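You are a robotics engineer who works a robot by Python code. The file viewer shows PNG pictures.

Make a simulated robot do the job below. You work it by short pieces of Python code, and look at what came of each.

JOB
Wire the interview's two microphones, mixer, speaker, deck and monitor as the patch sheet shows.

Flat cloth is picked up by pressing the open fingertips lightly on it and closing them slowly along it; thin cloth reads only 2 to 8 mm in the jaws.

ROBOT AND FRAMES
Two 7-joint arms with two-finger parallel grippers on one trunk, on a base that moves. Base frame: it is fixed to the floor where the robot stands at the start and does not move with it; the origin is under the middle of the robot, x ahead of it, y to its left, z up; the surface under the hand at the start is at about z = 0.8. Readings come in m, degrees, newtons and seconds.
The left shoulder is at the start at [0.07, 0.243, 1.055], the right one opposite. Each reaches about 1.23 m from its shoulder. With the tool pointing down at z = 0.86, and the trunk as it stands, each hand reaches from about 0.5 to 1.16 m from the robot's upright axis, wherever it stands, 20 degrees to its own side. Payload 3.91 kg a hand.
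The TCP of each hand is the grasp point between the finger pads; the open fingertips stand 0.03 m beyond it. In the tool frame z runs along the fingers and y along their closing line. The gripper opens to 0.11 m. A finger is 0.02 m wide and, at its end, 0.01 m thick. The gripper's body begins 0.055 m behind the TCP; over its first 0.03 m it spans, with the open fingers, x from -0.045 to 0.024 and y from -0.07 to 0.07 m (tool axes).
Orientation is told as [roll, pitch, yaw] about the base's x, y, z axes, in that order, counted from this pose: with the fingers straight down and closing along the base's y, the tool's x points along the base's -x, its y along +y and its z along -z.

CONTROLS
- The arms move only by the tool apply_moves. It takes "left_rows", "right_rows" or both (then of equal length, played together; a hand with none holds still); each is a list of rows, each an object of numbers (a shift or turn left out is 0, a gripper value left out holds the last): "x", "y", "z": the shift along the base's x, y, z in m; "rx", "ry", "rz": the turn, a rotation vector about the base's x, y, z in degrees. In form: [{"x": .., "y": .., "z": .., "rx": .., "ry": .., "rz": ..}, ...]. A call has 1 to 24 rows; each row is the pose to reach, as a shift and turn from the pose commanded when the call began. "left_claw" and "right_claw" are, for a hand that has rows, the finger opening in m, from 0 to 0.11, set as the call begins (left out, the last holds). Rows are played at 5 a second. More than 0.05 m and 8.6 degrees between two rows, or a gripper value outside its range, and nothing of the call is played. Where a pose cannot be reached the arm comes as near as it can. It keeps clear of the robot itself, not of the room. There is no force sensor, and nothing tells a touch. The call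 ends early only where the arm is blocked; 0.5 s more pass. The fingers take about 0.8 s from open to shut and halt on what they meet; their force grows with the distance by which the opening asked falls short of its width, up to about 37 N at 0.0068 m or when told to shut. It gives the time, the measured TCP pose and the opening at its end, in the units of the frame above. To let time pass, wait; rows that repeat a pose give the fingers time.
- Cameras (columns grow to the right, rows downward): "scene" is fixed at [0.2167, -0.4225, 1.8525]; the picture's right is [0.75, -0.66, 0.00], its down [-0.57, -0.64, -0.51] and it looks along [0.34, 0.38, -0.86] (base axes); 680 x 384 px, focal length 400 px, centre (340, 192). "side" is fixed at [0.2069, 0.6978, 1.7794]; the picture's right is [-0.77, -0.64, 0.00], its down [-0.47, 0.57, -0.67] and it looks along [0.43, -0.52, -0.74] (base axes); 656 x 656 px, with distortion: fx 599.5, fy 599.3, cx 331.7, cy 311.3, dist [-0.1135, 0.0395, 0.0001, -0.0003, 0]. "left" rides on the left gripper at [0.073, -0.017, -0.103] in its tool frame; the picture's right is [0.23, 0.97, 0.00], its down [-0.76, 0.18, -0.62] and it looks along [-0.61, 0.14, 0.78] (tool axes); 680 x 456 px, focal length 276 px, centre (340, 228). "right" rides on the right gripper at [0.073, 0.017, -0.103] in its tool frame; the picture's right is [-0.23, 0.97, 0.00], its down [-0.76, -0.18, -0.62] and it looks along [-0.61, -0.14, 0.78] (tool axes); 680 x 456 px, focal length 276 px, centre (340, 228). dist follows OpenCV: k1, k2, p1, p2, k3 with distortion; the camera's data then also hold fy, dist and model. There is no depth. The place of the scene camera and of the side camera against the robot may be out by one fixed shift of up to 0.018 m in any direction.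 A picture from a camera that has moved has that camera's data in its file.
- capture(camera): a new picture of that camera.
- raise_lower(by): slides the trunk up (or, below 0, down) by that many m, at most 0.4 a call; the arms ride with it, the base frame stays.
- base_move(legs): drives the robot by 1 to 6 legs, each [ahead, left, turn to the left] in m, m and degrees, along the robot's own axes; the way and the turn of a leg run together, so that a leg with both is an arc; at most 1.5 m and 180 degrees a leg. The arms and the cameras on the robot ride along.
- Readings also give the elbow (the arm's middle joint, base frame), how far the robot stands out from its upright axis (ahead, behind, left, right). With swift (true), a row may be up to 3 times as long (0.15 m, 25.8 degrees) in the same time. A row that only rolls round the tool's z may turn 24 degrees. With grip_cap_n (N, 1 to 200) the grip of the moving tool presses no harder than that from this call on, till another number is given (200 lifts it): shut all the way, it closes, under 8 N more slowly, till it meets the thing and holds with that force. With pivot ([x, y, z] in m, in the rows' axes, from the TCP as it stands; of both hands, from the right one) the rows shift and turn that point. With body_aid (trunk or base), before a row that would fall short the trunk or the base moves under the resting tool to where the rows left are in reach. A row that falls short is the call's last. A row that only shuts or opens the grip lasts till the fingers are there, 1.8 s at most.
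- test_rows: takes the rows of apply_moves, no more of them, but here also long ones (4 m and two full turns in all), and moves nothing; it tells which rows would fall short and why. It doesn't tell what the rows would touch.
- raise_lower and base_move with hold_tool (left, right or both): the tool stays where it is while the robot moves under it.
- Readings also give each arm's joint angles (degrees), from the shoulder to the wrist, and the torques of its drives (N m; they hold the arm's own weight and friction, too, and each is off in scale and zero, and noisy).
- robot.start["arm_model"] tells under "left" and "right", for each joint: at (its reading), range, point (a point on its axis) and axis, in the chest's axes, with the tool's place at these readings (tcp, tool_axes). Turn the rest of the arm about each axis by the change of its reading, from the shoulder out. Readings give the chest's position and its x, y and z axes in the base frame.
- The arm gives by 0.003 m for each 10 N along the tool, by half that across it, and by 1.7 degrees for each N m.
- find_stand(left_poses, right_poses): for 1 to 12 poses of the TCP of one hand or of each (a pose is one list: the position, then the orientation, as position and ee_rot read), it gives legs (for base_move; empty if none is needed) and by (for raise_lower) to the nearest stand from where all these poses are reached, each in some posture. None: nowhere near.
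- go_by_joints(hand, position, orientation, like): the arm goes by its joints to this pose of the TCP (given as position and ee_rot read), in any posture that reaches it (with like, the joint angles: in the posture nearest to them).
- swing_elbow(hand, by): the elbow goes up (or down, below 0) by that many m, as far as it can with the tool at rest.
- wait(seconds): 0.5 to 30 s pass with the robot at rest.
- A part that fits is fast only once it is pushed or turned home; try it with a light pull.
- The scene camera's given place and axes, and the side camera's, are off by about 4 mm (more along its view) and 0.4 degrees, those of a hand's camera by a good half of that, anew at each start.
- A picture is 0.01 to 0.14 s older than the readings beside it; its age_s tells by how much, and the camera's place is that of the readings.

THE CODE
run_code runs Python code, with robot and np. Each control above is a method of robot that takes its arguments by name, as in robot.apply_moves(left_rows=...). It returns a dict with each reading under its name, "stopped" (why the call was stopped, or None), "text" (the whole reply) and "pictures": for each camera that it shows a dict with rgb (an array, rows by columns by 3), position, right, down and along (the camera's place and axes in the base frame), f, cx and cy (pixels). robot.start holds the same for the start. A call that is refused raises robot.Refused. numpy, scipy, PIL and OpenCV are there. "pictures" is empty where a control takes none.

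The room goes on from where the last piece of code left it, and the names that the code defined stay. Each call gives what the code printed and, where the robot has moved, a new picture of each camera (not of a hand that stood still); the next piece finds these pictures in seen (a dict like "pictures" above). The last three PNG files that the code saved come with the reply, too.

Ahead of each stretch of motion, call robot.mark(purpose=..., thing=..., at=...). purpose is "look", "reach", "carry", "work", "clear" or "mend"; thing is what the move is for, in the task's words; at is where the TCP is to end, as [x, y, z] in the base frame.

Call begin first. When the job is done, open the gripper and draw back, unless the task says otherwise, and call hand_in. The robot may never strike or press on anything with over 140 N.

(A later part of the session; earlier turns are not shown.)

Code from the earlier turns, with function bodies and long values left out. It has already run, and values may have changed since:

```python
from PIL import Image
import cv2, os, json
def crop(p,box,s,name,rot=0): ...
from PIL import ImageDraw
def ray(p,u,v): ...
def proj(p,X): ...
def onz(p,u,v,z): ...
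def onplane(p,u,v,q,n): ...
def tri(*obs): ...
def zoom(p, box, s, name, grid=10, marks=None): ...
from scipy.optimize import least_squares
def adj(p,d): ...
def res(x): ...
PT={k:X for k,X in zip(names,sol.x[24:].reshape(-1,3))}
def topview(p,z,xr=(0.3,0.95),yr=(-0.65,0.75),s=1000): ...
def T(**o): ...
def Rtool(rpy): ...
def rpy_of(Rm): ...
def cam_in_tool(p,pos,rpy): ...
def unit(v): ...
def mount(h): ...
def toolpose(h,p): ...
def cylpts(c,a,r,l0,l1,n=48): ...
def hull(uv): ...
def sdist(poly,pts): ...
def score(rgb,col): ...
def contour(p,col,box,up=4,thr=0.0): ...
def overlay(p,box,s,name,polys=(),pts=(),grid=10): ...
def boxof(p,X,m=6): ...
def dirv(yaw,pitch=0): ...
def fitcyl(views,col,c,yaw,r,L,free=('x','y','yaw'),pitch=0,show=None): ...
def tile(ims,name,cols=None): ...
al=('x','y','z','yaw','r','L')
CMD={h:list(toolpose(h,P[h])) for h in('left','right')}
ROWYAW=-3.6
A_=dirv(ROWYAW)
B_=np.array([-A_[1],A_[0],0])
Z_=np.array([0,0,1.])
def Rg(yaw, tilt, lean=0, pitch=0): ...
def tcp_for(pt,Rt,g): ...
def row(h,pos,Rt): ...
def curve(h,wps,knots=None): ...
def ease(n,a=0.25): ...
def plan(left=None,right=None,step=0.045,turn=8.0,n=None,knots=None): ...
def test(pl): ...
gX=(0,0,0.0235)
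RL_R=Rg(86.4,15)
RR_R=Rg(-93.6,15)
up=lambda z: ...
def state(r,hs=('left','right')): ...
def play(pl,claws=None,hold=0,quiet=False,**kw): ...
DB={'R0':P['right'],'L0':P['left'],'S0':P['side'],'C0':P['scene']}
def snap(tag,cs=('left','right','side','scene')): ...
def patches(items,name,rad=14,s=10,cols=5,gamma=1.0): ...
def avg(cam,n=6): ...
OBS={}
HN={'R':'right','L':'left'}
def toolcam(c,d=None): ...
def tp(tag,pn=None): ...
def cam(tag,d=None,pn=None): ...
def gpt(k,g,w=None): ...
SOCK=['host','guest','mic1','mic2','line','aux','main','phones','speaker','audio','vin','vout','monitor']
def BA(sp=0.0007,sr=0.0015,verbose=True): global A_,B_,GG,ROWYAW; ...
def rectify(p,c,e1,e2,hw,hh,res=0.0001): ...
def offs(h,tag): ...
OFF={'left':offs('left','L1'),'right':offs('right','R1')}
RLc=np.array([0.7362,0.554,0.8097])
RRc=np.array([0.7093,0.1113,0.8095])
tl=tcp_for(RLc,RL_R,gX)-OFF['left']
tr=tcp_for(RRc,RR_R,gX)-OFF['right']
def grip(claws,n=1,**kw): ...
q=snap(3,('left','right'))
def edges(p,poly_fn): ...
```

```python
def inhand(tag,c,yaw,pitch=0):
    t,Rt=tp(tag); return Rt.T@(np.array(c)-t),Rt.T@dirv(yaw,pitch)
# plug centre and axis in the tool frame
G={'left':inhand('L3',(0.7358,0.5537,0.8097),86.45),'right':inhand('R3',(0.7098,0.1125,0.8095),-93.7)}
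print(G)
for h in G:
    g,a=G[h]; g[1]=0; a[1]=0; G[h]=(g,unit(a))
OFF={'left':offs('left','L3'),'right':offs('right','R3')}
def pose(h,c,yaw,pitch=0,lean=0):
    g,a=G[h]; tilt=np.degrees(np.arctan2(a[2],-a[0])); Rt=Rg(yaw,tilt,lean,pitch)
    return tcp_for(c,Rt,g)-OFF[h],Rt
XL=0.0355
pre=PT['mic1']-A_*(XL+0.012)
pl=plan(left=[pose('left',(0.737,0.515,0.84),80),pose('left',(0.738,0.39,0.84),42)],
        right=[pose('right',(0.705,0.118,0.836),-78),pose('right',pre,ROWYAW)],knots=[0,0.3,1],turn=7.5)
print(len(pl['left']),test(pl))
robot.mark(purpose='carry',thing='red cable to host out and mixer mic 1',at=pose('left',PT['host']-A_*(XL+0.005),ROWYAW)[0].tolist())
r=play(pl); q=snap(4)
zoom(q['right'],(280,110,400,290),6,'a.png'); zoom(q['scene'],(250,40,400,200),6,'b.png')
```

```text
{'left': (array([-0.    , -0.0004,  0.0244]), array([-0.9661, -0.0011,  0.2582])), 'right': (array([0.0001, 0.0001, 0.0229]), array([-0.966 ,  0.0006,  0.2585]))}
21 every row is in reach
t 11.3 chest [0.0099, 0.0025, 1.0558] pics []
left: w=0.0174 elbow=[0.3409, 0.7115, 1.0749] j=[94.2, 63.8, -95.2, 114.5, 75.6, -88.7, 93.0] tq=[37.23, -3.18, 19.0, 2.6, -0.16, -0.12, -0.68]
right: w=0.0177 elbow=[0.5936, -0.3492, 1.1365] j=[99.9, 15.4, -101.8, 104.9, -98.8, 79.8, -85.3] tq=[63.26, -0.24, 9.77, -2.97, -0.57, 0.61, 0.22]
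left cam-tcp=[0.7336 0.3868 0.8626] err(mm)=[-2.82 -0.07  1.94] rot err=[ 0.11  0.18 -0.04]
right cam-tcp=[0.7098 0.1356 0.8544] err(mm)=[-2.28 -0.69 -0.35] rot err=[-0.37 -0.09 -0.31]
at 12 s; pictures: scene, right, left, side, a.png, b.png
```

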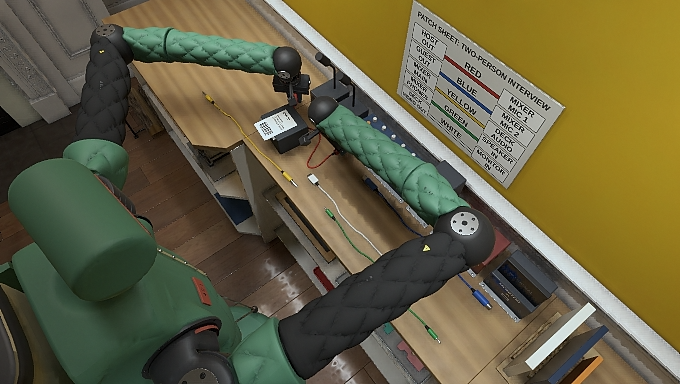

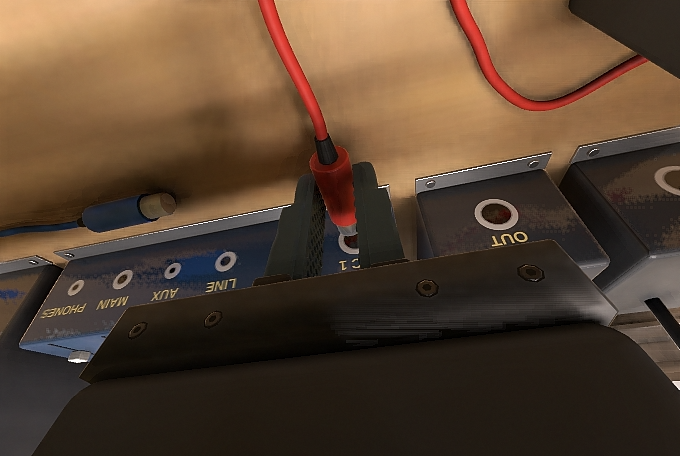

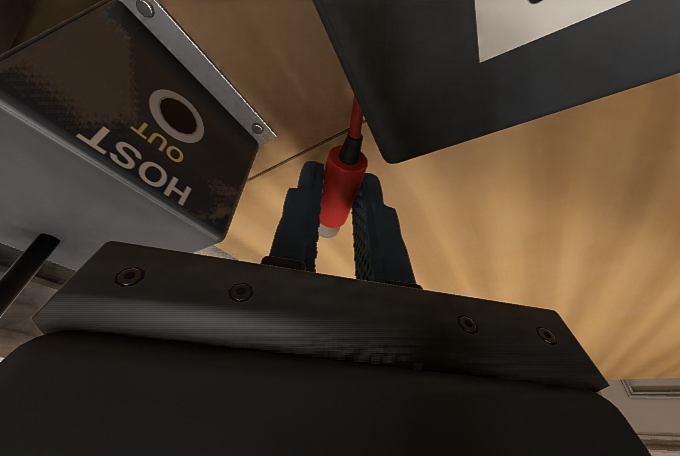

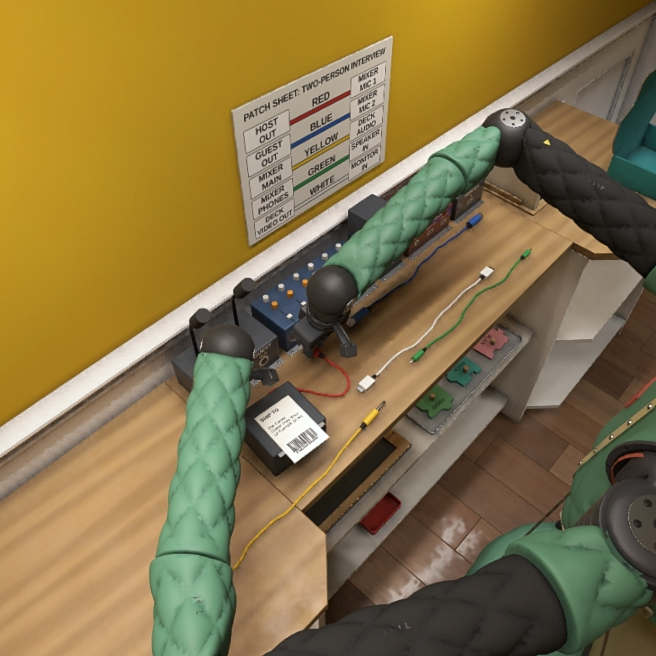

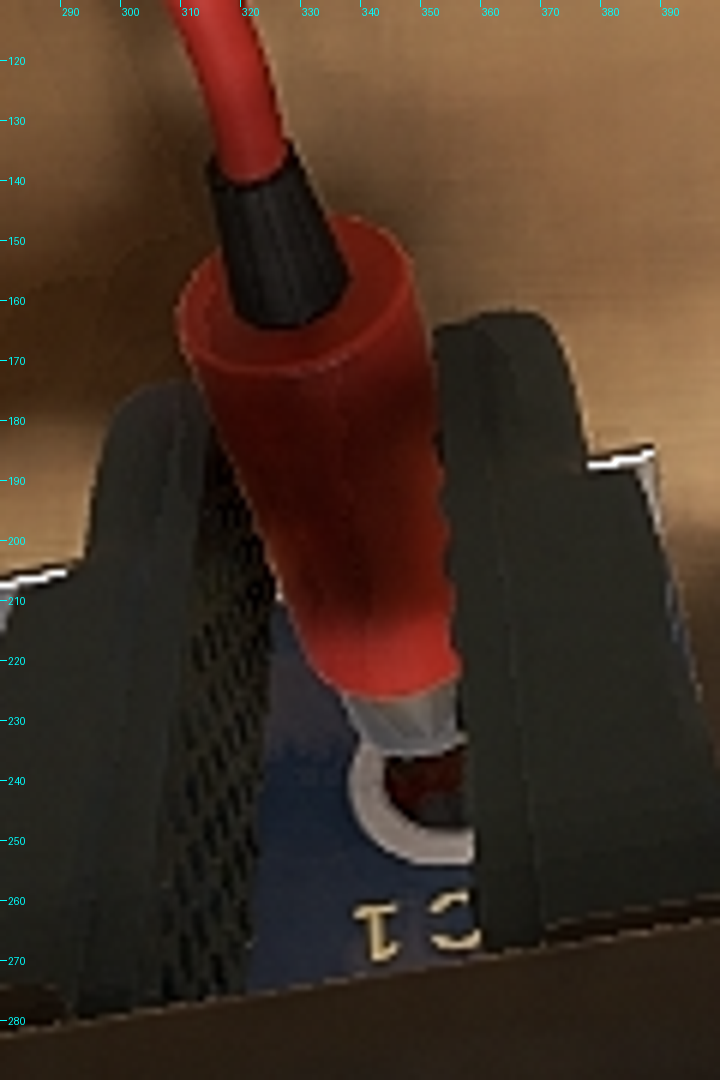

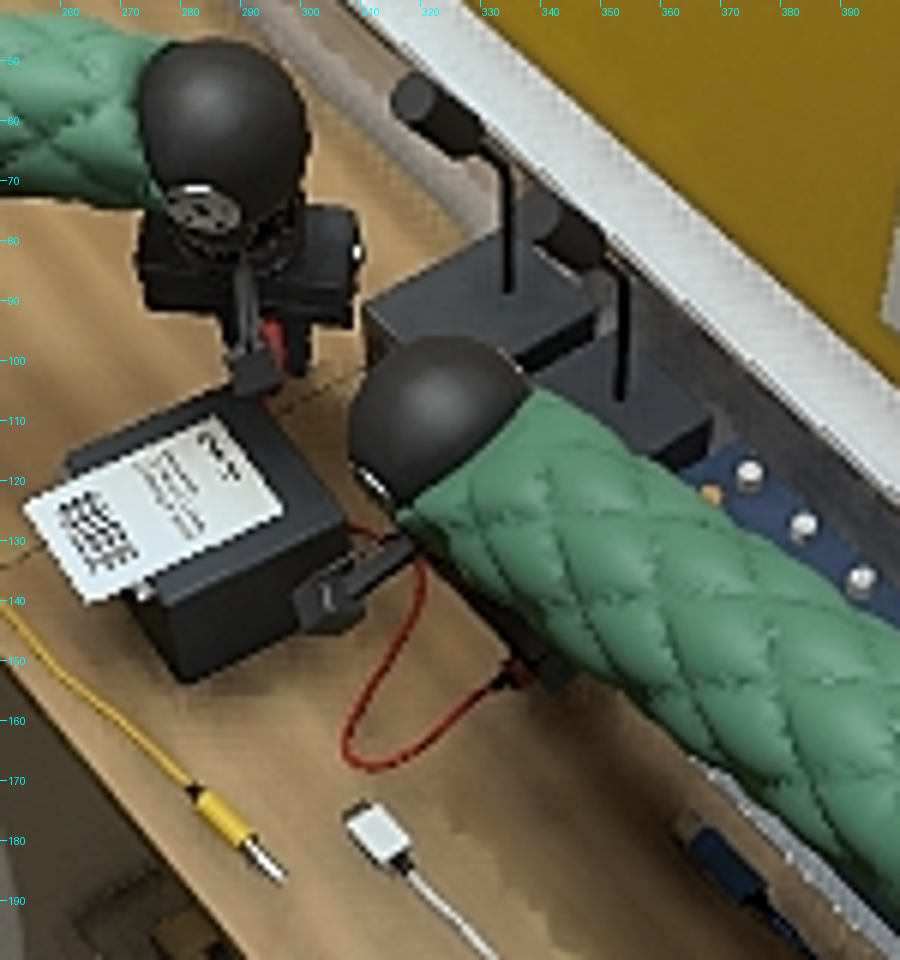

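```python
from scipy.ndimage import map_coordinates, gaussian_filter
from scipy.optimize import minimize
RING={'xlr':(0.0086,0.0117),'jack':(0.0040,0.0071),'mini':(0.0026,0.0057)}
KIND=dict(host='xlr',guest='xlr',mic1='xlr',mic2='xlr',line='jack',main='jack',audio='jack',aux='mini',phones='mini',speaker='mini',vin='hdmi',vout='hdmi',monitor='hdmi')
def ringfit(tag,k,arcs=None,add=True,sig=0.25,freer=False):
    p=cam(tag); res=0.0001; hw=0.018; im=rectify(p,PT[k],-B_,-Z_,hw,hw,res); g=gaussian_filter(im.astype(float).mean(2),2); c0=hw/res
    th=np.radians(np.arange(0,360,3))
    if arcs: th=np.radians(np.concatenate([np.arange(a,b,3) for a,b in arcs]))
    ri,ro=np.array(RING[KIND[k]])/res
    def s(x):
        r1,r2=(x[2],x[3]) if freer else (ri,ro)
        f=lambda r: map_coordinates(g,[c0+x[1]-r*np.sin(th),c0+x[0]+r*np.cos(th)],order=1)
        return -(np.mean(f(r1+4)-f(r1-4))+np.mean(f(r2-4)-f(r2+4)))
    best=min(([dx,dy,ri,ro] for dx in range(-40,41,4) for dy in range(-40,41,4)),key=s)
    x=minimize(s,best,method='Nelder-Mead',options=dict(initial_simplex=np.array(best)+np.r_[np.zeros((1,4)),np.eye(4)*3])).x
    X=PT[k]-B_*x[0]*res-Z_*x[1]*res; uv=proj(p,X)
    if add: OBS[(tag,k)]=(uv[0],uv[1],sig)
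    I=Image.fromarray(np.clip(im*min(2.5,220/np.percentile(im,99)),0,255).astype(np.uint8)); d=ImageDraw.Draw(I)
    for r in ((x[2],x[3]) if freer else (ri,ro)): d.ellipse([c0+x[0]-r,c0+x[1]-r,c0+x[0]+r,c0+x[1]+r],outline=(0,255,0))
    d.text((3,3),f"{tag} {k} right {x[0]/10:.2f} down {x[1]/10:.2f}"+(f" r {x[2]/10:.2f} {x[3]/10:.2f}" if freer else ''))
    return I,X
ims=[ringfit(t,k,freer=True,add=False)[0] for t,k in[('R4','guest'),('R4','line'),('R4','aux'),('R4','main'),('R4','phones'),('L4','host'),('R3','mic1'),('R1','mic1')]]
tile(ims,'a.png',4)
def showscrews(tags,name):
    it=[]
    for t in tags:
        for k in PT:
            if k.startswith('screw'):
                p=cam(t); uv=proj(p,PT[k])
                if (PT[k]-p['position'])@p['along']>0.03 and 5<uv[0]<675 and 3<uv[1]<(310-uv[0]*0.14 if t[0]=='R' else 225+uv[0]*0.14): it.append((p,*uv,f"{t} {k} {uv.round(1)}"))
    patches(it,name,rad=12,s=11,cols=5,gamma=0.7)
showscrews(['R1','R3','R4','L4'],'b.png')
```

```text
at 12 s; pictures: a.png, b.png
```

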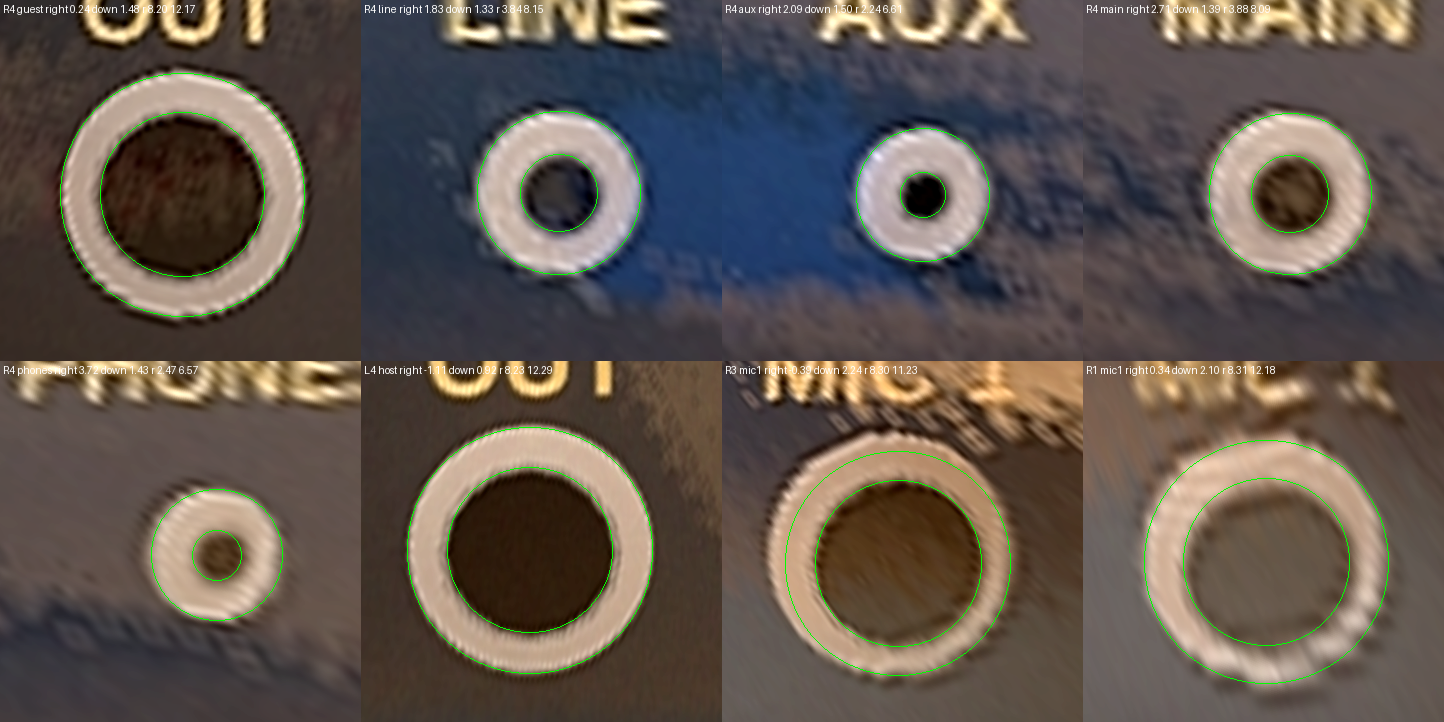

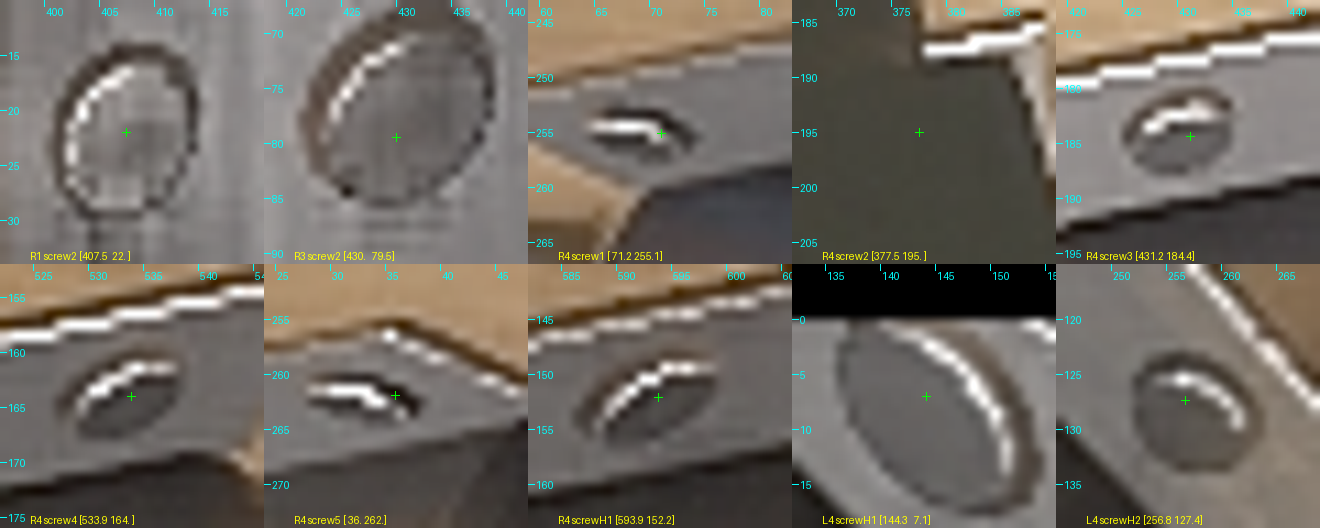

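```python
RING.update(xlr=(0.0082,0.0122),jack=(0.00385,0.0081),mini=(0.0023,0.0066))
for t,k in[('R4','guest'),('R4','line'),('R4','aux'),('R4','main'),('R4','phones'),('L4','host')]: ringfit(t,k,sig=0.2)
for t,k in[('R3','mic1'),('R1','mic1')]: ringfit(t,k,sig=0.7)
im4=ringfit('R4','mic1',arcs=[(-50,110)],sig=0.3)[0]
for k,v in {('R3','screw2'):(429.9,77.2),('R4','screw1'):(69.0,255.3),('R4','screw3'):(430.0,184.0),('R4','screw4'):(532.8,163.8),('R4','screw5'):(32.8,262.2),('R4','screwH1'):(592.8,152.3),('L4','screwH1'):(145.3,7.6),('L4','screwH2'):(257.8,128.5)}.items(): OBS[k]=(*v,0.5)
# first, far pictures: refit the rings there as well
ims=[im4]
for t,ks in[('R0',['guest','mic1','mic2','line','aux','main','phones','speaker','audio']),('L0',['host','guest','mic1','mic2','line','aux','main','phones']),('S1',['host','guest','mic1'])]:
    for k in ks: ims.append(ringfit(t,k,sig=0.35)[0])
tile([i.resize((240,240)) for i in ims],'a.png',7)
BA()
```

```text
R [ 0.19  0.72 -0.17 -1.56 -0.9   1.53] sd [0.46 0.19 1.1  0.89 1.96 1.1 ]
L [-1.61  1.13  2.31  0.18  3.45 -0.61] sd [0.46 0.18 1.1  0.91 1.92 1.11]
S [-8.02 -2.43 -1.35  1.08 -2.    1.6 ] sd [5.26 2.65 4.73 2.71 4.85 1.95]
C [-4.65 -8.84 -1.42 -2.92 -0.85  2.52] sd [5.5  4.71 5.15 4.08 4.93 2.57]
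grip [ 23.2952  25.2036  45.9536 -64.8955  22.8965  54.9542 -56.3566   9.6385  -9.3951  29.2633   0.918 ] yaw -3.715743681824261
L0 [-0.16  0.1   0.29 -0.18 -0.11 -1.15]
L4 [ 0.   -0.42 -0.22 -0.04  0.06  0.04]
R0 [-0.01 -0.09 -0.17 -0.85  0.31 -0.36]
R1 [-0.1   0.08 -0.07 -0.02  0.13  0.09]
R3 [-0.24 -0.45  0.23 -0.01 -0.04 -0.08]
R4 [ 0.61  0.97 -0.04  0.25  0.29  0.97]
{'GR': 0.48, 'FR0': 0.92, 'FR1': 0.5, 'GL': 0.98, 'FL0': 0.59, 'FL1': 0.64, 'C0': 1.45, 'L0': 0.36, 'L4': 0.21, 'R0': 0.39, 'R1': 0.26, 'R3': 0.08, 'R4': 0.46, 'S0': 0.59, 'S1': 0.46}
host [0.777  0.3218 0.8313] 0.7545 0.3715
guest [0.7706 0.2216 0.8311] 0.7546 0.2711
mic1 [0.7648 0.1334 0.8311] 0.7545 0.1827
mic2 [0.7617 0.0854 0.8313] 0.7546 0.1346
line [0.7586 0.0382 0.8311] 0.7545 0.0873
aux [ 0.7558 -0.0048  0.8312] 0.7545 0.0442
main [ 0.753  -0.0479  0.8312] 0.7546 0.001
phones [ 0.7503 -0.0909  0.8311] 0.7546 -0.0421
speaker [ 0.7445 -0.1788  0.8311] 0.7545 -0.1302
audio [ 0.7387 -0.2692  0.8312] 0.7546 -0.2207
vin [ 0.7351 -0.324   0.8312] 0.7546 -0.2757
vout [ 0.7316 -0.3792  0.8312] 0.7547 -0.331
monitor [ 0.7241 -0.4951  0.8313] 0.7546 -0.4471
screw2 [0.7598 0.1521 0.8014] 0.7484 0.201
at 12 s; pictures: a.png
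```

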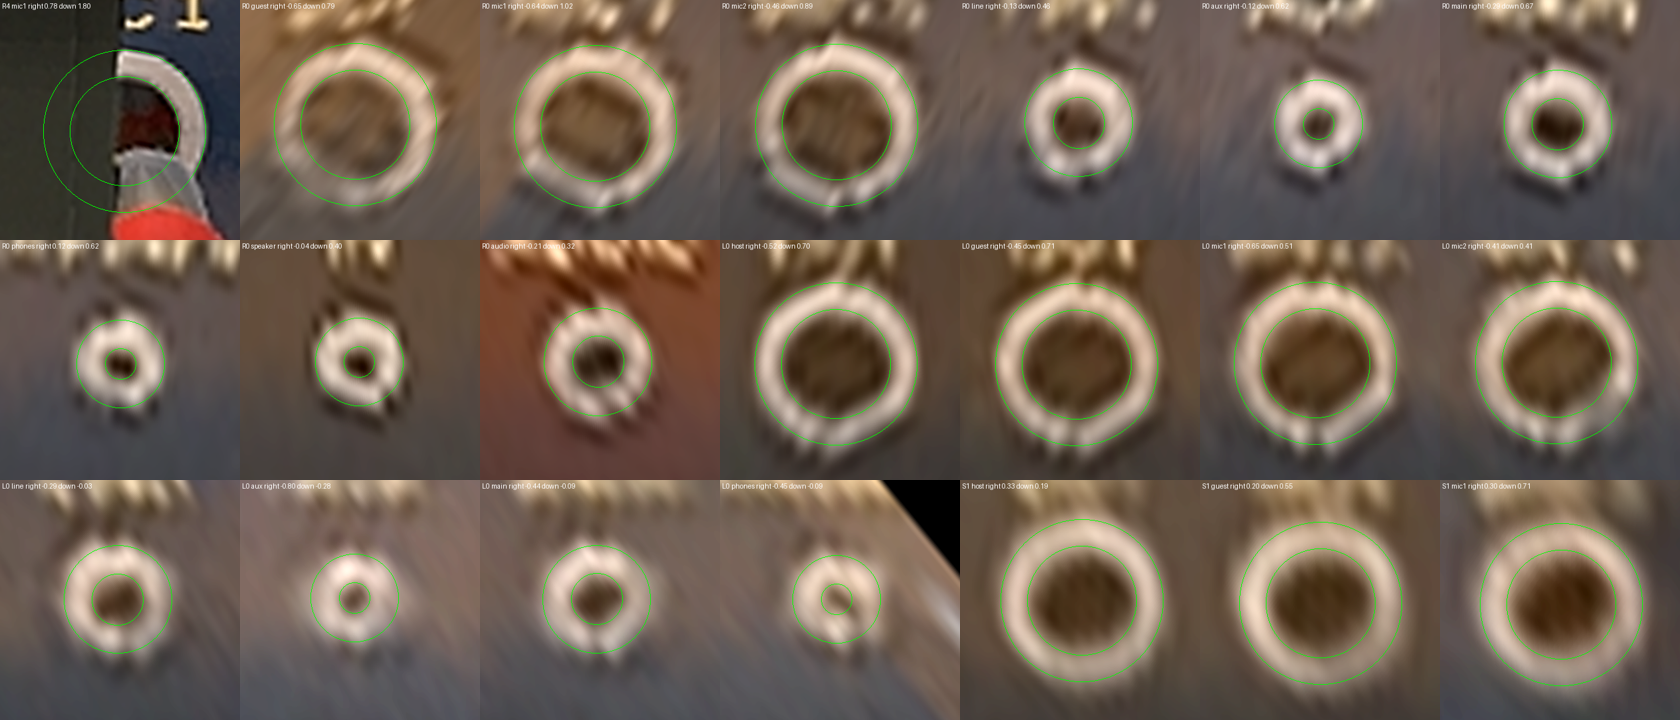

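```python
def lum(p):
    if '_g' not in p or p['_g'][0] is not p['rgb']:
        f=p['rgb'].astype(float); p['_g']=(p['rgb'],np.sqrt(f+8)*16)
    return p['_g'][1]
def frame(a,roll=0):
    a=unit(a); ref=np.array([0,0,1.]) ; u=unit(np.cross(ref,a)); w=np.cross(a,u); return a,u,w
def cyl_edges(o,c,a,u,w,r,l0,l1,parts):
    # visible outline of a cylinder seen from o; returns list of 3D polylines
    out=[]; d=o-c; du,dw=d@u,d@w; ph=np.arctan2(dw,du); al_=np.arccos(r/np.hypot(du,dw))
    P_=lambda l,th: c+np.outer(np.broadcast_to(l,np.shape(th)),a)+r*(np.outer(np.cos(th),u)+np.outer(np.sin(th),w))
    if 's' in parts:
        for s in(-1,1): out.append(P_(np.linspace(l0,l1,26)[1:-1],np.full(24,ph+s*al_)))
    if 'f' in parts: out.append(P_(l1,ph+np.linspace(-al_,al_,22)[2:-2]))      # near arc of the front rim
    if 'r' in parts: out.append(P_(l0,ph+np.linspace(-al_,al_,22)[2:-2]))      # near arc of the rear rim
    if 'F' in parts: out.append(P_(l1,ph+np.linspace(al_,2*np.pi-al_,22)[2:-2]))
    if 'R' in parts: out.append(P_(l0,ph+np.linspace(al_,2*np.pi-al_,22)[2:-2]))
    return out
def plug_edges(p,c,a,u,w,d):
    o=p['position']; behind=(o-c)@a<0; hl=d['L']/2
    if behind: return cyl_edges(o,c,a,u,w,d['r'],-hl,hl,'sfR')+cyl_edges(o,c,a,u,w,d['rt'],hl+0.55*d['Lt'],hl+d['Lt'],'sf')
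    return cyl_edges(o,c,a,u,w,d['r'],-hl,hl,'sr')+cyl_edges(o,c,a,u,w,d['rt'],hl+0.2*d['Lt'],hl+d['Lt'],'sF')
def occl_mask(tag,w):
    # near finger and body of the gripper, in the picture
    c=tag[0]; q=toolcam(c); s=1 if c=='R' else -1; y0=s*(w/2+0.0003)
    pts=np.array([[x,y,z] for x in(-0.0105,0.0105) for y in(y0,y0+s*0.012) for z in(0.030,-0.055)])
    m=np.zeros((456,680),np.uint8); cv2.fillConvexPoly(m,np.round(hull(proj(q,pts))-0.5).astype(np.int32),1)
    e=proj(q,np.array([[0.024,-0.08,-0.055],[0.024,0.08,-0.055]])); cv2.fillConvexPoly(m,np.round(np.r_[e,[[e[1,0],456],[e[0,0],456]]]).astype(np.int32),1)
    return cv2.dilate(m,np.ones((3,3),np.uint8))>0
def edgefit(views,model,par,free,rng=(3,2,1.2),show=None,masks=None,prior=None,zs=None):
    par=dict(par); sc={k:(1 if k in('yaw','pitch','roll') else 1e-3) for k in par}; masks=masks or [None]*len(views)
    def pts(q):
        o=[]
        for p in views:
            ls=[proj(p,l) for l in model(p,q)]; uv=np.concatenate(ls); t=np.concatenate([np.gradient(l,axis=0) for l in ls]); n=np.c_[t[:,1],-t[:,0]]; o.append((uv,n/np.linalg.norm(n,axis=1)[:,None]))
        return o
    p0=dict(par)
    for R_ in rng:
        tg=[]
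        for p,(uv,n),mk in zip(views,pts(par),masks):
            ds=np.arange(-R_-0.6,R_+0.61,0.1); Q=uv[:,None]+ds[None,:,None]*n[:,None]-0.5; g=lum(p)
            v=np.stack([map_coordinates(g[...,k],[Q[...,1],Q[...,0]],order=3,mode='nearest') for k in range(3)],-1)
            gr=np.linalg.norm(v[:,12:]-v[:,:-12],axis=2); i=gr.argmax(1); m=gr.max(1); ok=(i>0)&(i<gr.shape[1]-1)&(m>8)
            H,W=g.shape[:2]; ok&=(uv[:,0]>2)&(uv[:,0]<W-2)&(uv[:,1]>2)&(uv[:,1]<H-2)
            if mk is not None: ok&=~mk[np.clip(uv[:,1].astype(int),0,H-1),np.clip(uv[:,0].astype(int),0,W-1)]
            tg.append((uv+ds[6:-6][i][:,None]*n,n,ok*np.minimum(1,m/30)))
        def f(x):
            q=dict(par); q.update({k:par[k]+v*sc[k] for k,v in zip(free,x)})
            r=[((uv-t)*n).sum(1)*w for (uv,_),(t,n,w) in zip(pts(q),tg)]
            if prior: r.append(np.array([(q[k]-p0[k])/s*0.3 for k,s in prior.items()]))
            return np.concatenate(r)
        s=least_squares(f,np.zeros(len(free)),loss='cauchy',f_scale=0.4); par.update({k:par[k]+v*sc[k] for k,v in zip(free,s.x)})
    if show:
        ims=[]
        for p,(uv,n),(t,_,w) in zip(views,pts(par),tg):
            b=(int(uv[:,0].min()-8),int(uv[:,1].min()-8),int(uv[:,0].max()+9),int(uv[:,1].max()+9)); S_=zs or max(2,min(int(420/(b[2]-b[0])),int(800/(b[3]-b[1]))))
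            im=zoom(p,b,S_,'tmp.jpg'); d=ImageDraw.Draw(im)
            for x,ww in zip(uv,w): x=(x-b[:2])*S_; d.ellipse([x[0]-1,x[1]-1,x[0]+1,x[1]+1],fill=(0,255,0) if ww>0 else (0,120,255))
            ims.append(im)
        tile(ims,show)
    return {k:round(float(v),5) for k,v in par.items()},round(float(np.median(np.abs(s.fun[s.fun!=0]))),2)
def m_world(p,q):
    a,u,w=frame(dirv(q['yaw'],q['pitch'])); return plug_edges(p,np.array([q['x'],q['y'],q['z']]),a,u,w,q)
OBS[('R2','screw2')]=(429.7,77.0,0.6); ringfit('R2','mic1',sig=0.7); BA(verbose=False)
XLR=dict(r=0.0095,L=0.041,rt=0.0077,Lt=0.016)
f1=edgefit([cam(t) for t in('R0','L0','R1','R2')],m_world,dict(x=0.7096,y=0.112,z=0.8095,yaw=-93.7,pitch=0,**XLR),('x','y','z','yaw','r','L','rt','Lt'),show='a.png'); print(f1)
f2=edgefit([cam(t) for t in('L0','L1','L2')],m_world,dict(x=0.736,y=0.5537,z=0.81,yaw=86.4,pitch=0,**XLR),('x','y','z','yaw','r','L','rt','Lt'),show='b.png'); print(f2)
```

```text
({'x': 0.70929, 'y': 0.11122, 'z': 0.80834, 'yaw': -93.71877, 'pitch': 0.0, 'r': 0.00951, 'L': 0.04098, 'rt': 0.00759, 'Lt': 0.01344}, 0.19)
({'x': 0.73614, 'y': 0.55219, 'z': 0.81215, 'yaw': 86.1728, 'pitch': 0.0, 'r': 0.00928, 'L': 0.04025, 'rt': 0.00749, 'Lt': 0.01298}, 0.2)
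at 12 s; pictures: a.png, b.png
```

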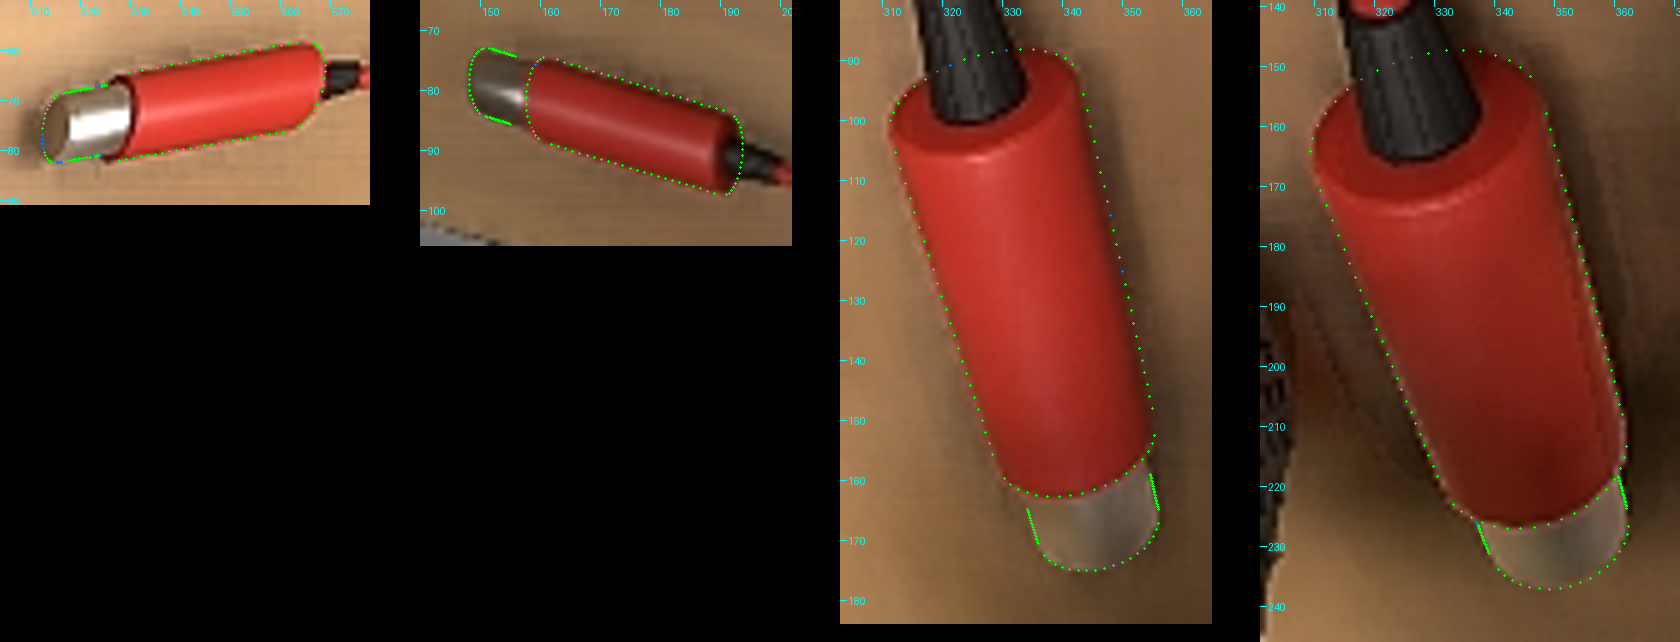

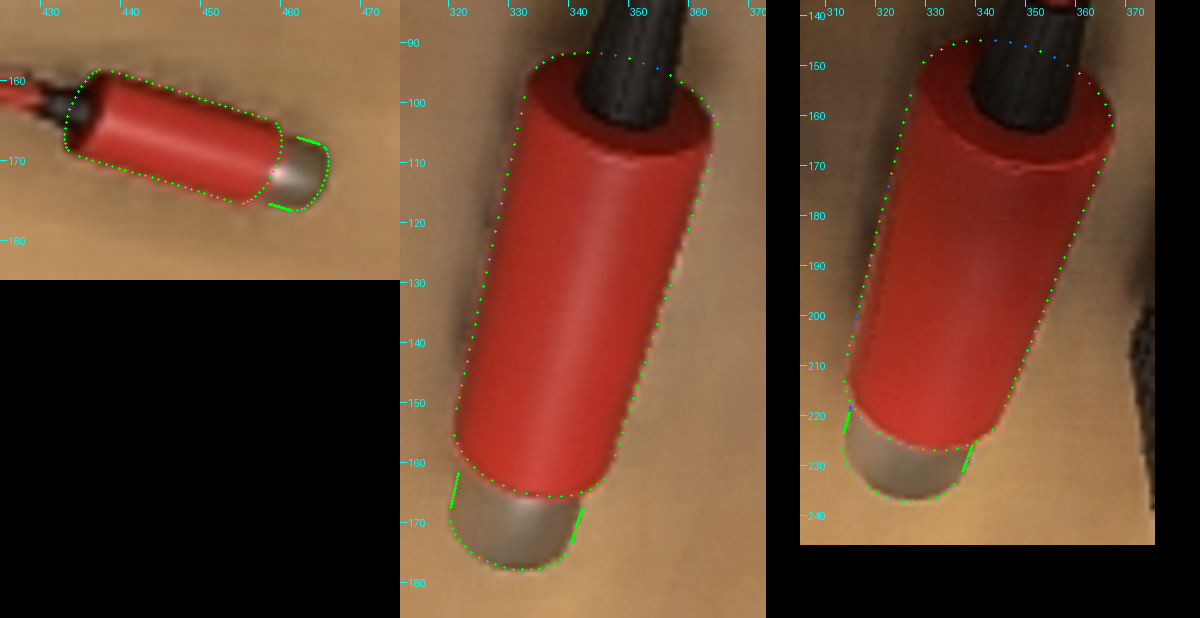

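```python
XLR=dict(r=0.0095,L=0.041,rt=0.0076,Lt=0.0134)
def tview(tag):
    q=toolcam(tag[0]); q['rgb']=DB[tag]['rgb']; return q
def tax(q):
    t,y=np.radians([q['pitch'],q['yaw']]); return np.array([-np.cos(t)*np.cos(y),np.sin(y),np.sin(t)*np.cos(y)])
def m_tool(p,q):
    a=tax(q); u=unit(np.array([0,1.,0])-a*a[1]); w=np.cross(a,u); return plug_edges(p,np.array([q['x'],q['y'],q['z']]),a,u,w,q)
def handfit(tag,dims,w,init,free=('x','y','z','yaw','pitch'),show=None,prior=None,model=None,rng=(3,2,1.2)):
    return edgefit([tview(tag)],model or m_tool,dict(init,**dims),free,masks=[occl_mask(tag,w)],show=show,prior=prior,rng=rng)
ini=dict(x=0,y=0,z=0.0235,yaw=0,pitch=15)
for t,w in[('R2',0.04),('R3',0.0177),('R4',0.0177),('L2',0.04),('L3',0.0174),('L4',0.0174)]:
    f,e=handfit(t,XLR,w,ini,show={'R4':'a.png','L4':'b.png'}.get(t)); g,e2=handfit(t,XLR,w,ini,('x','y','z','yaw'))
    print(t,[f[k] for k in('x','y','z','yaw','pitch')],e,'|',[g[k] for k in('x','y','z','yaw')],e2)
    tt,Rt=tp(t); print('    world',tt+Rt@[g['x'],g['y'],g['z']])
```

```text
R2 [3e-05, -9e-05, 0.02319, -0.18359, 16.17542] 0.12 | [-0.00045, -0.00024, 0.02424, 0.01768] 0.16
    world [0.7093 0.1114 0.8083]
R3 [2e-05, -0.00018, 0.0243, -0.21378, 15.40668] 0.12 | [-0.00017, -0.00026, 0.0247, -0.14289] 0.11
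    world [0.7092 0.1116 0.8081]
R4 [-0.0003, -0.00042, 0.0248, -0.30969, 14.85421] 0.17 | [-0.00031, -0.00039, 0.02475, -0.3675] 0.19
    world [0.7171 0.1356 0.8305]
L2 [0.00042, -4e-05, 0.02407, -0.20292, 14.98814] 0.11 | [0.00043, -5e-05, 0.02406, -0.20057] 0.11
    world [0.7358 0.5537 0.8101]
L3 [0.00022, 0.00012, 0.02306, -0.0864, 15.45788] 0.17 | [1e-05, 0.00021, 0.02355, -0.17532] 0.19
    world [0.7352 0.5535 0.8105]
L4 [-0.0004, 0.00028, 0.02422, 0.12252, 14.72322] 0.18 | [-0.00024, 0.00024, 0.02389, 0.14689] 0.18
    world [0.7381 0.3909 0.8393]
at 12 s; pictures: a.png, b.png
```

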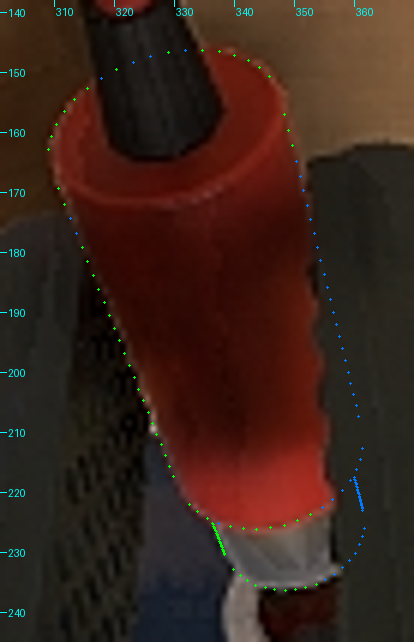

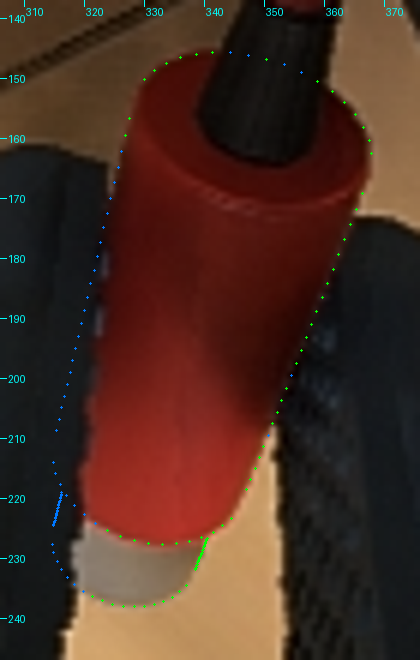

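```python
G={'right':(np.array([-0.0003,-0.0003,0.0246]),tax(dict(pitch=15,yaw=0))),'left':(np.array([0,0.0001,0.0239]),tax(dict(pitch=15,yaw=0)))}
DIM={'left':XLR,'right':XLR}
def nose(h): return DIM[h]['L']/2+DIM[h]['Lt']
def tiperr(tag,k):
    h=HN[tag[0]]; t,Rt=tp(tag); g,a=G[h]; aw=Rt@a; tip=t+Rt@g+aw*nose(h); d=tip-PT[k]
    e=np.array([d@A_,d@B_,d[2]]); print(f"{tag} {k}: tip along {e[0]*1e3:.2f} left {e[1]*1e3:.2f} up {e[2]*1e3:.2f} mm; axis yaw {np.degrees(np.arcsin(aw@B_)):.2f} pitch {np.degrees(np.arcsin(aw[2])):.2f}")
    return e
def at(h,k,gap,db=0,dz=0): return pose(h,PT[k]-A_*(nose(h)+gap)+B_*db+Z_*dz,ROWYAW)
tiperr('R4','mic1')
OFF={'left':offs('left','L4'),'right':offs('right','R4')}; print(OFF)
pl=plan(left=[at('left','host',0.005)],right=[at('right','mic1',0.004)],turn=6)
r=play(pl); q=snap(5)
def sockets_in(tag,skip=()):
    p=cam(tag); h=HN[tag[0]]; out=[]
    for k in SOCK:
        if KIND[k]=='hdmi' or k in skip: continue
        uv=proj(p,PT[k])
        if (PT[k]-p['position'])@p['along']>0.05 and 20<uv[0]<660 and 15<uv[1]<(318-uv[0]*0.15 if tag[0]=='R' else 220+uv[0]*0.15): out.append((k,uv.round()))
    return out
print(sockets_in('R5'),sockets_in('L5'))
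zoom(q['right'],(290,170,400,290),7,'a.png'); zoom(q['left'],(280,170,390,290),7,'b.png')
```

```text
R4 mic1: tip along -13.92 left -1.00 up -0.33 mm; axis yaw -0.25 pitch 0.08
{'left': array([-0.0028, -0.0005,  0.0017]), 'right': array([-0.0017,  0.0003, -0.0004])}
t 14.1 chest [0.0116, 0.0041, 1.0605] pics []
left: w=0.0174 elbow=[0.3502, 0.7063, 1.0722] j=[92.2, 62.7, -94.2, 116.8, 77.5, -78.2, 51.7] tq=[35.26, -2.73, 17.39, 4.88, 0.43, 0.2, -0.15]
right: w=0.0177 elbow=[0.5967, -0.3514, 1.1378] j=[99.5, 15.3, -102.0, 103.6, -99.0, 79.4, -86.3] tq=[63.43, -1.44, 10.62, -3.04, -0.14, 0.52, 0.14]
left cam-tcp=[0.7334 0.3248 0.8552] err(mm)=[-1.48 -0.44  2.59] rot err=[ 0.32  0.18 -0.08]
right cam-tcp=[0.7219 0.1361 0.8561] err(mm)=[-0.14 -0.21  1.02] rot err=[-0.28  0.05 -0.38]
[('guest', array([499., 200.])), ('mic1', array([352., 226.])), ('mic2', array([281., 240.])), ('line', array([217., 251.])), ('aux', array([162., 262.])), ('main', array([111., 271.])), ('phones', array([ 62., 280.]))] [('host', array([325., 230.])), ('guest', array([154., 199.]))]
at 14 s; pictures: scene, right, left, side, a.png, b.png
```

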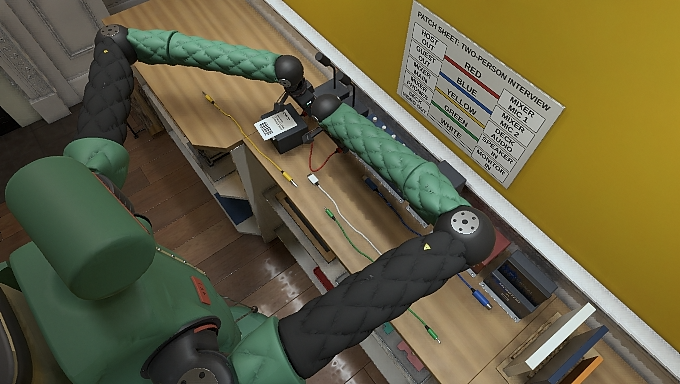

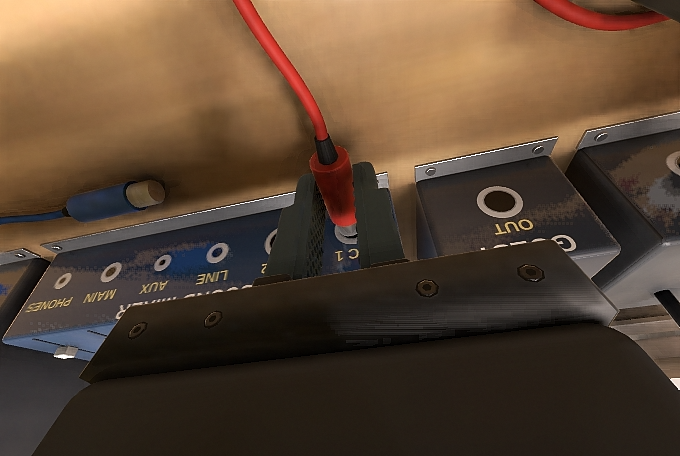

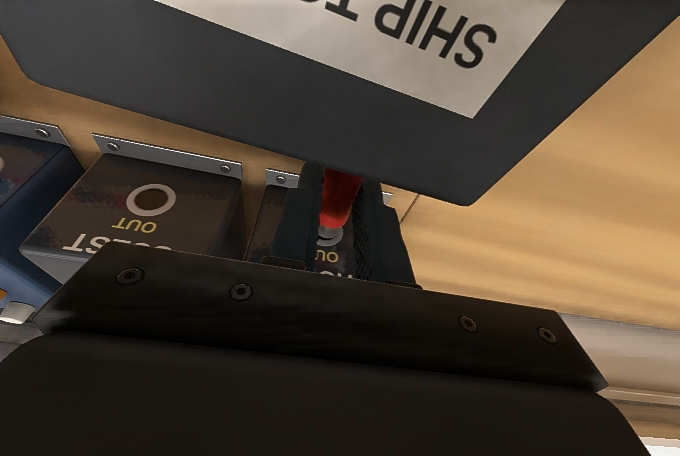

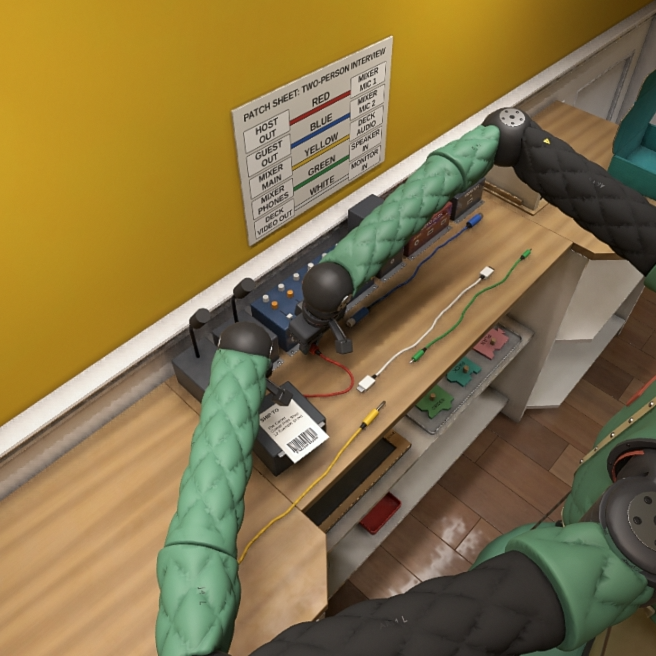

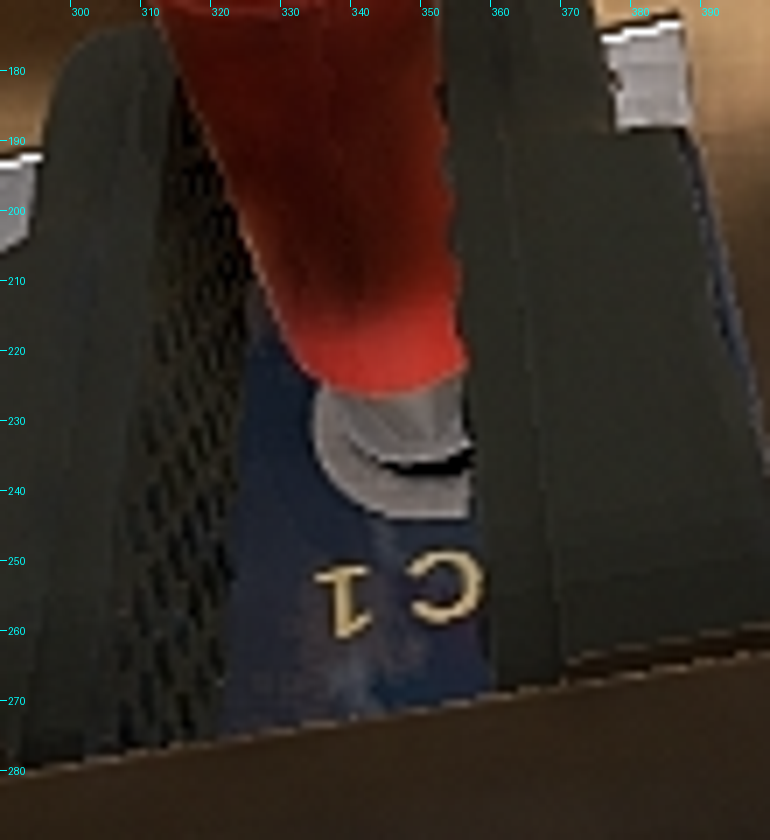

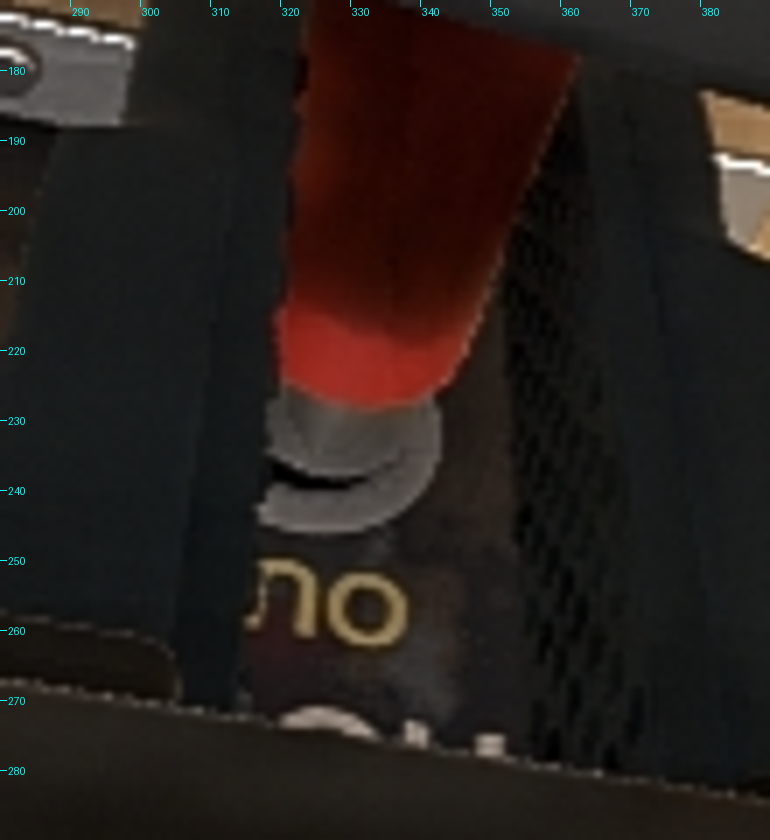

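```python
def m_screw(p,q):
    c=np.array([q['x'],q['y'],q['z']]); ls=cyl_edges(p['position'],c,Z_,np.array([1.,0,0]),np.array([0,1.,0]),q['r'],-q['h']/2,q['h']/2,'rF'); return ls
def screwfit(tag,k,add=True,free=('x','y')):
    p=cam(tag); X=PT[k]
    f,e=edgefit([p],m_screw,dict(x=X[0],y=X[1],z=X[2],r=0.003,h=0.0008),free,rng=(2.5,1.5,1.0),show='tmp.jpg',zs=10)
    uv=proj(p,[f['x'],f['y'],f['z']])
    im=Image.open('tmp.jpg').copy(); ImageDraw.Draw(im).text((20,im.height-12),f"{tag} {k} {uv.round(1)} {e}",fill=(255,255,0))
    if add: OBS[(tag,k)]=(uv[0],uv[1],0.5)
    return im,f,uv
ims=[]
for t,k in[('R3','screw2'),('R1','screw2'),('L4','screwH2'),('R4','screw3'),('R4','screw4')]:
    im,f,uv=screwfit(t,k,False,('x','y','r','h')); print(t,k,f,uv,OBS[(t,k)])
for t,k in[('R5','screw1'),('R5','screw3'),('R5','screw4'),('R5','screwH1'),('L5','screw2'),('L5','screw3'),('L5','screw4'),('L5','screwH1')]:
    ims.append(screwfit(t,k)[0])
tile(ims,'a.png',4)
ims=[ringfit('R5',k,sig=0.2)[0] for k in('guest','line','aux','main','phones')]+[ringfit('L5','guest',sig=0.2)[0]]
ims+=[ringfit('R5','mic1',arcs=[(30,110)],sig=0.4)[0],ringfit('L5','host',arcs=[(70,140)],sig=0.4)[0]]
tile(ims,'b.png',4)
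BA()
tiperr('R5','mic1'); tiperr('L5','host'); print(offs('left','L5'),offs('right','R5'))
```

```text
R3 screw2 {'x': 0.76037, 'y': 0.1517, 'z': 0.80127, 'r': 0.00314, 'h': -0.00018} [431.0827  78.0494] (429.9, 77.2, 0.5)
R1 screw2 {'x': 0.76034, 'y': 0.15203, 'z': 0.80127, 'r': 0.00332, 'h': -0.00199} [408.1672  22.0724] (407.5, 22, 0.6)
L4 screwH2 {'x': 0.77377, 'y': 0.35535, 'z': 0.80123, 'r': 0.003, 'h': 0.00043} [257.2566 129.5739] (257.8, 128.5, 0.5)
R4 screw3 {'x': 0.76346, 'y': 0.18954, 'z': 0.80125, 'r': 0.00297, 'h': 0.00045} [430.5068 184.8605] (430.0, 184.0, 0.5)
R4 screw4 {'x': 0.76823, 'y': 0.25541, 'z': 0.80127, 'r': 0.00252, 'h': 8e-05} [533.8274 165.1427] (532.8, 163.8, 0.5)
R [ 0.12  0.7   0.02 -1.74 -1.31  1.57] sd [0.44 0.18 1.06 0.85 1.89 1.07]
L [-1.72  1.11  2.48  0.    3.62 -0.78] sd [0.43 0.17 1.07 0.88 1.85 1.07]
S [-7.57 -2.91 -1.14  1.33 -1.57  1.88] sd [5.19 2.58 4.69 2.68 4.8  1.91]
C [-4.37 -8.26 -1.59 -3.21 -0.84  2.59] sd [5.48 4.69 5.13 4.07 4.92 2.55]
grip [ 23.2136  25.1993  45.9427 -64.7324  22.8165  54.937  -56.1989   9.5528  -9.4693  29.3919   0.9056] yaw -3.7075908426054025
L0 [-0.1   0.05  0.34 -0.36 -0.1  -1.11]
L4 [ 0.05 -0.45 -0.34  0.    0.03  0.06]
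L5 [ 0.14  0.44 -0.14  0.63  0.55  0.19]
R0 [-0.05  0.13 -0.14 -1.08  0.35 -0.26]
R1 [ 0.02  0.16 -0.06  0.02  0.08  0.08]
R2 [-0.05 -0.72  0.14 -0.11  0.03 -0.1 ]
R3 [-0.11 -0.37  0.34  0.03 -0.09 -0.09]
R4 [0.67 1.08 0.14 0.22 0.46 1.02]
R5 [-0.49 -0.12 -0.26  0.94 -0.88 -0.03]
{'GR': 0.45, 'FR0': 0.95, 'FR1': 0.47, 'GL': 0.95, 'FL0': 0.59, 'FL1': 0.67, 'C0': 1.41, 'L0': 0.33, 'L4': 0.22, 'L5': 1.43, 'R0': 0.41, 'R1': 0.23, 'R2': 0.38, 'R3': 0.15, 'R4': 0.85, 'R5': 2.65, 'S0': 0.58, 'S1': 0.46}
host [0.777  0.3219 0.8312] 0.7546 0.3715
guest [0.7705 0.2216 0.8314] 0.7545 0.271
mic1 [0.7648 0.1335 0.8314] 0.7546 0.1827
mic2 [0.7618 0.0855 0.8314] 0.7547 0.1346
line [0.7587 0.0384 0.8313] 0.7547 0.0874
aux [ 0.756  -0.0046  0.8313] 0.7547 0.0443
main [ 0.7532 -0.0477  0.8313] 0.7547 0.0011
phones [ 0.7504 -0.0907  0.8312] 0.7547 -0.042
speaker [ 0.7446 -0.1786  0.8312] 0.7546 -0.13
audio [ 0.7388 -0.2689  0.8313] 0.7546 -0.2206
vin [ 0.7352 -0.3237  0.8313] 0.7546 -0.2754
vout [ 0.7317 -0.3789  0.8314] 0.7547 -0.3308
monitor [ 0.7242 -0.4947  0.8314] 0.7547 -0.4468
screw2 [0.76   0.1521 0.8015] 0.7485 0.2009
R5 mic1: tip along -2.87 left -1.00 up 0.83 mm; axis yaw -0.39 pitch 0.01
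L5 host: tip along -3.56 left 0.69 up 0.58 mm; axis yaw -0.08 pitch -0.23
[-0.0013  0.      0.0025] [-0.0006 -0.0003  0.0008]
at 14 s; pictures: a.png, b.png
```

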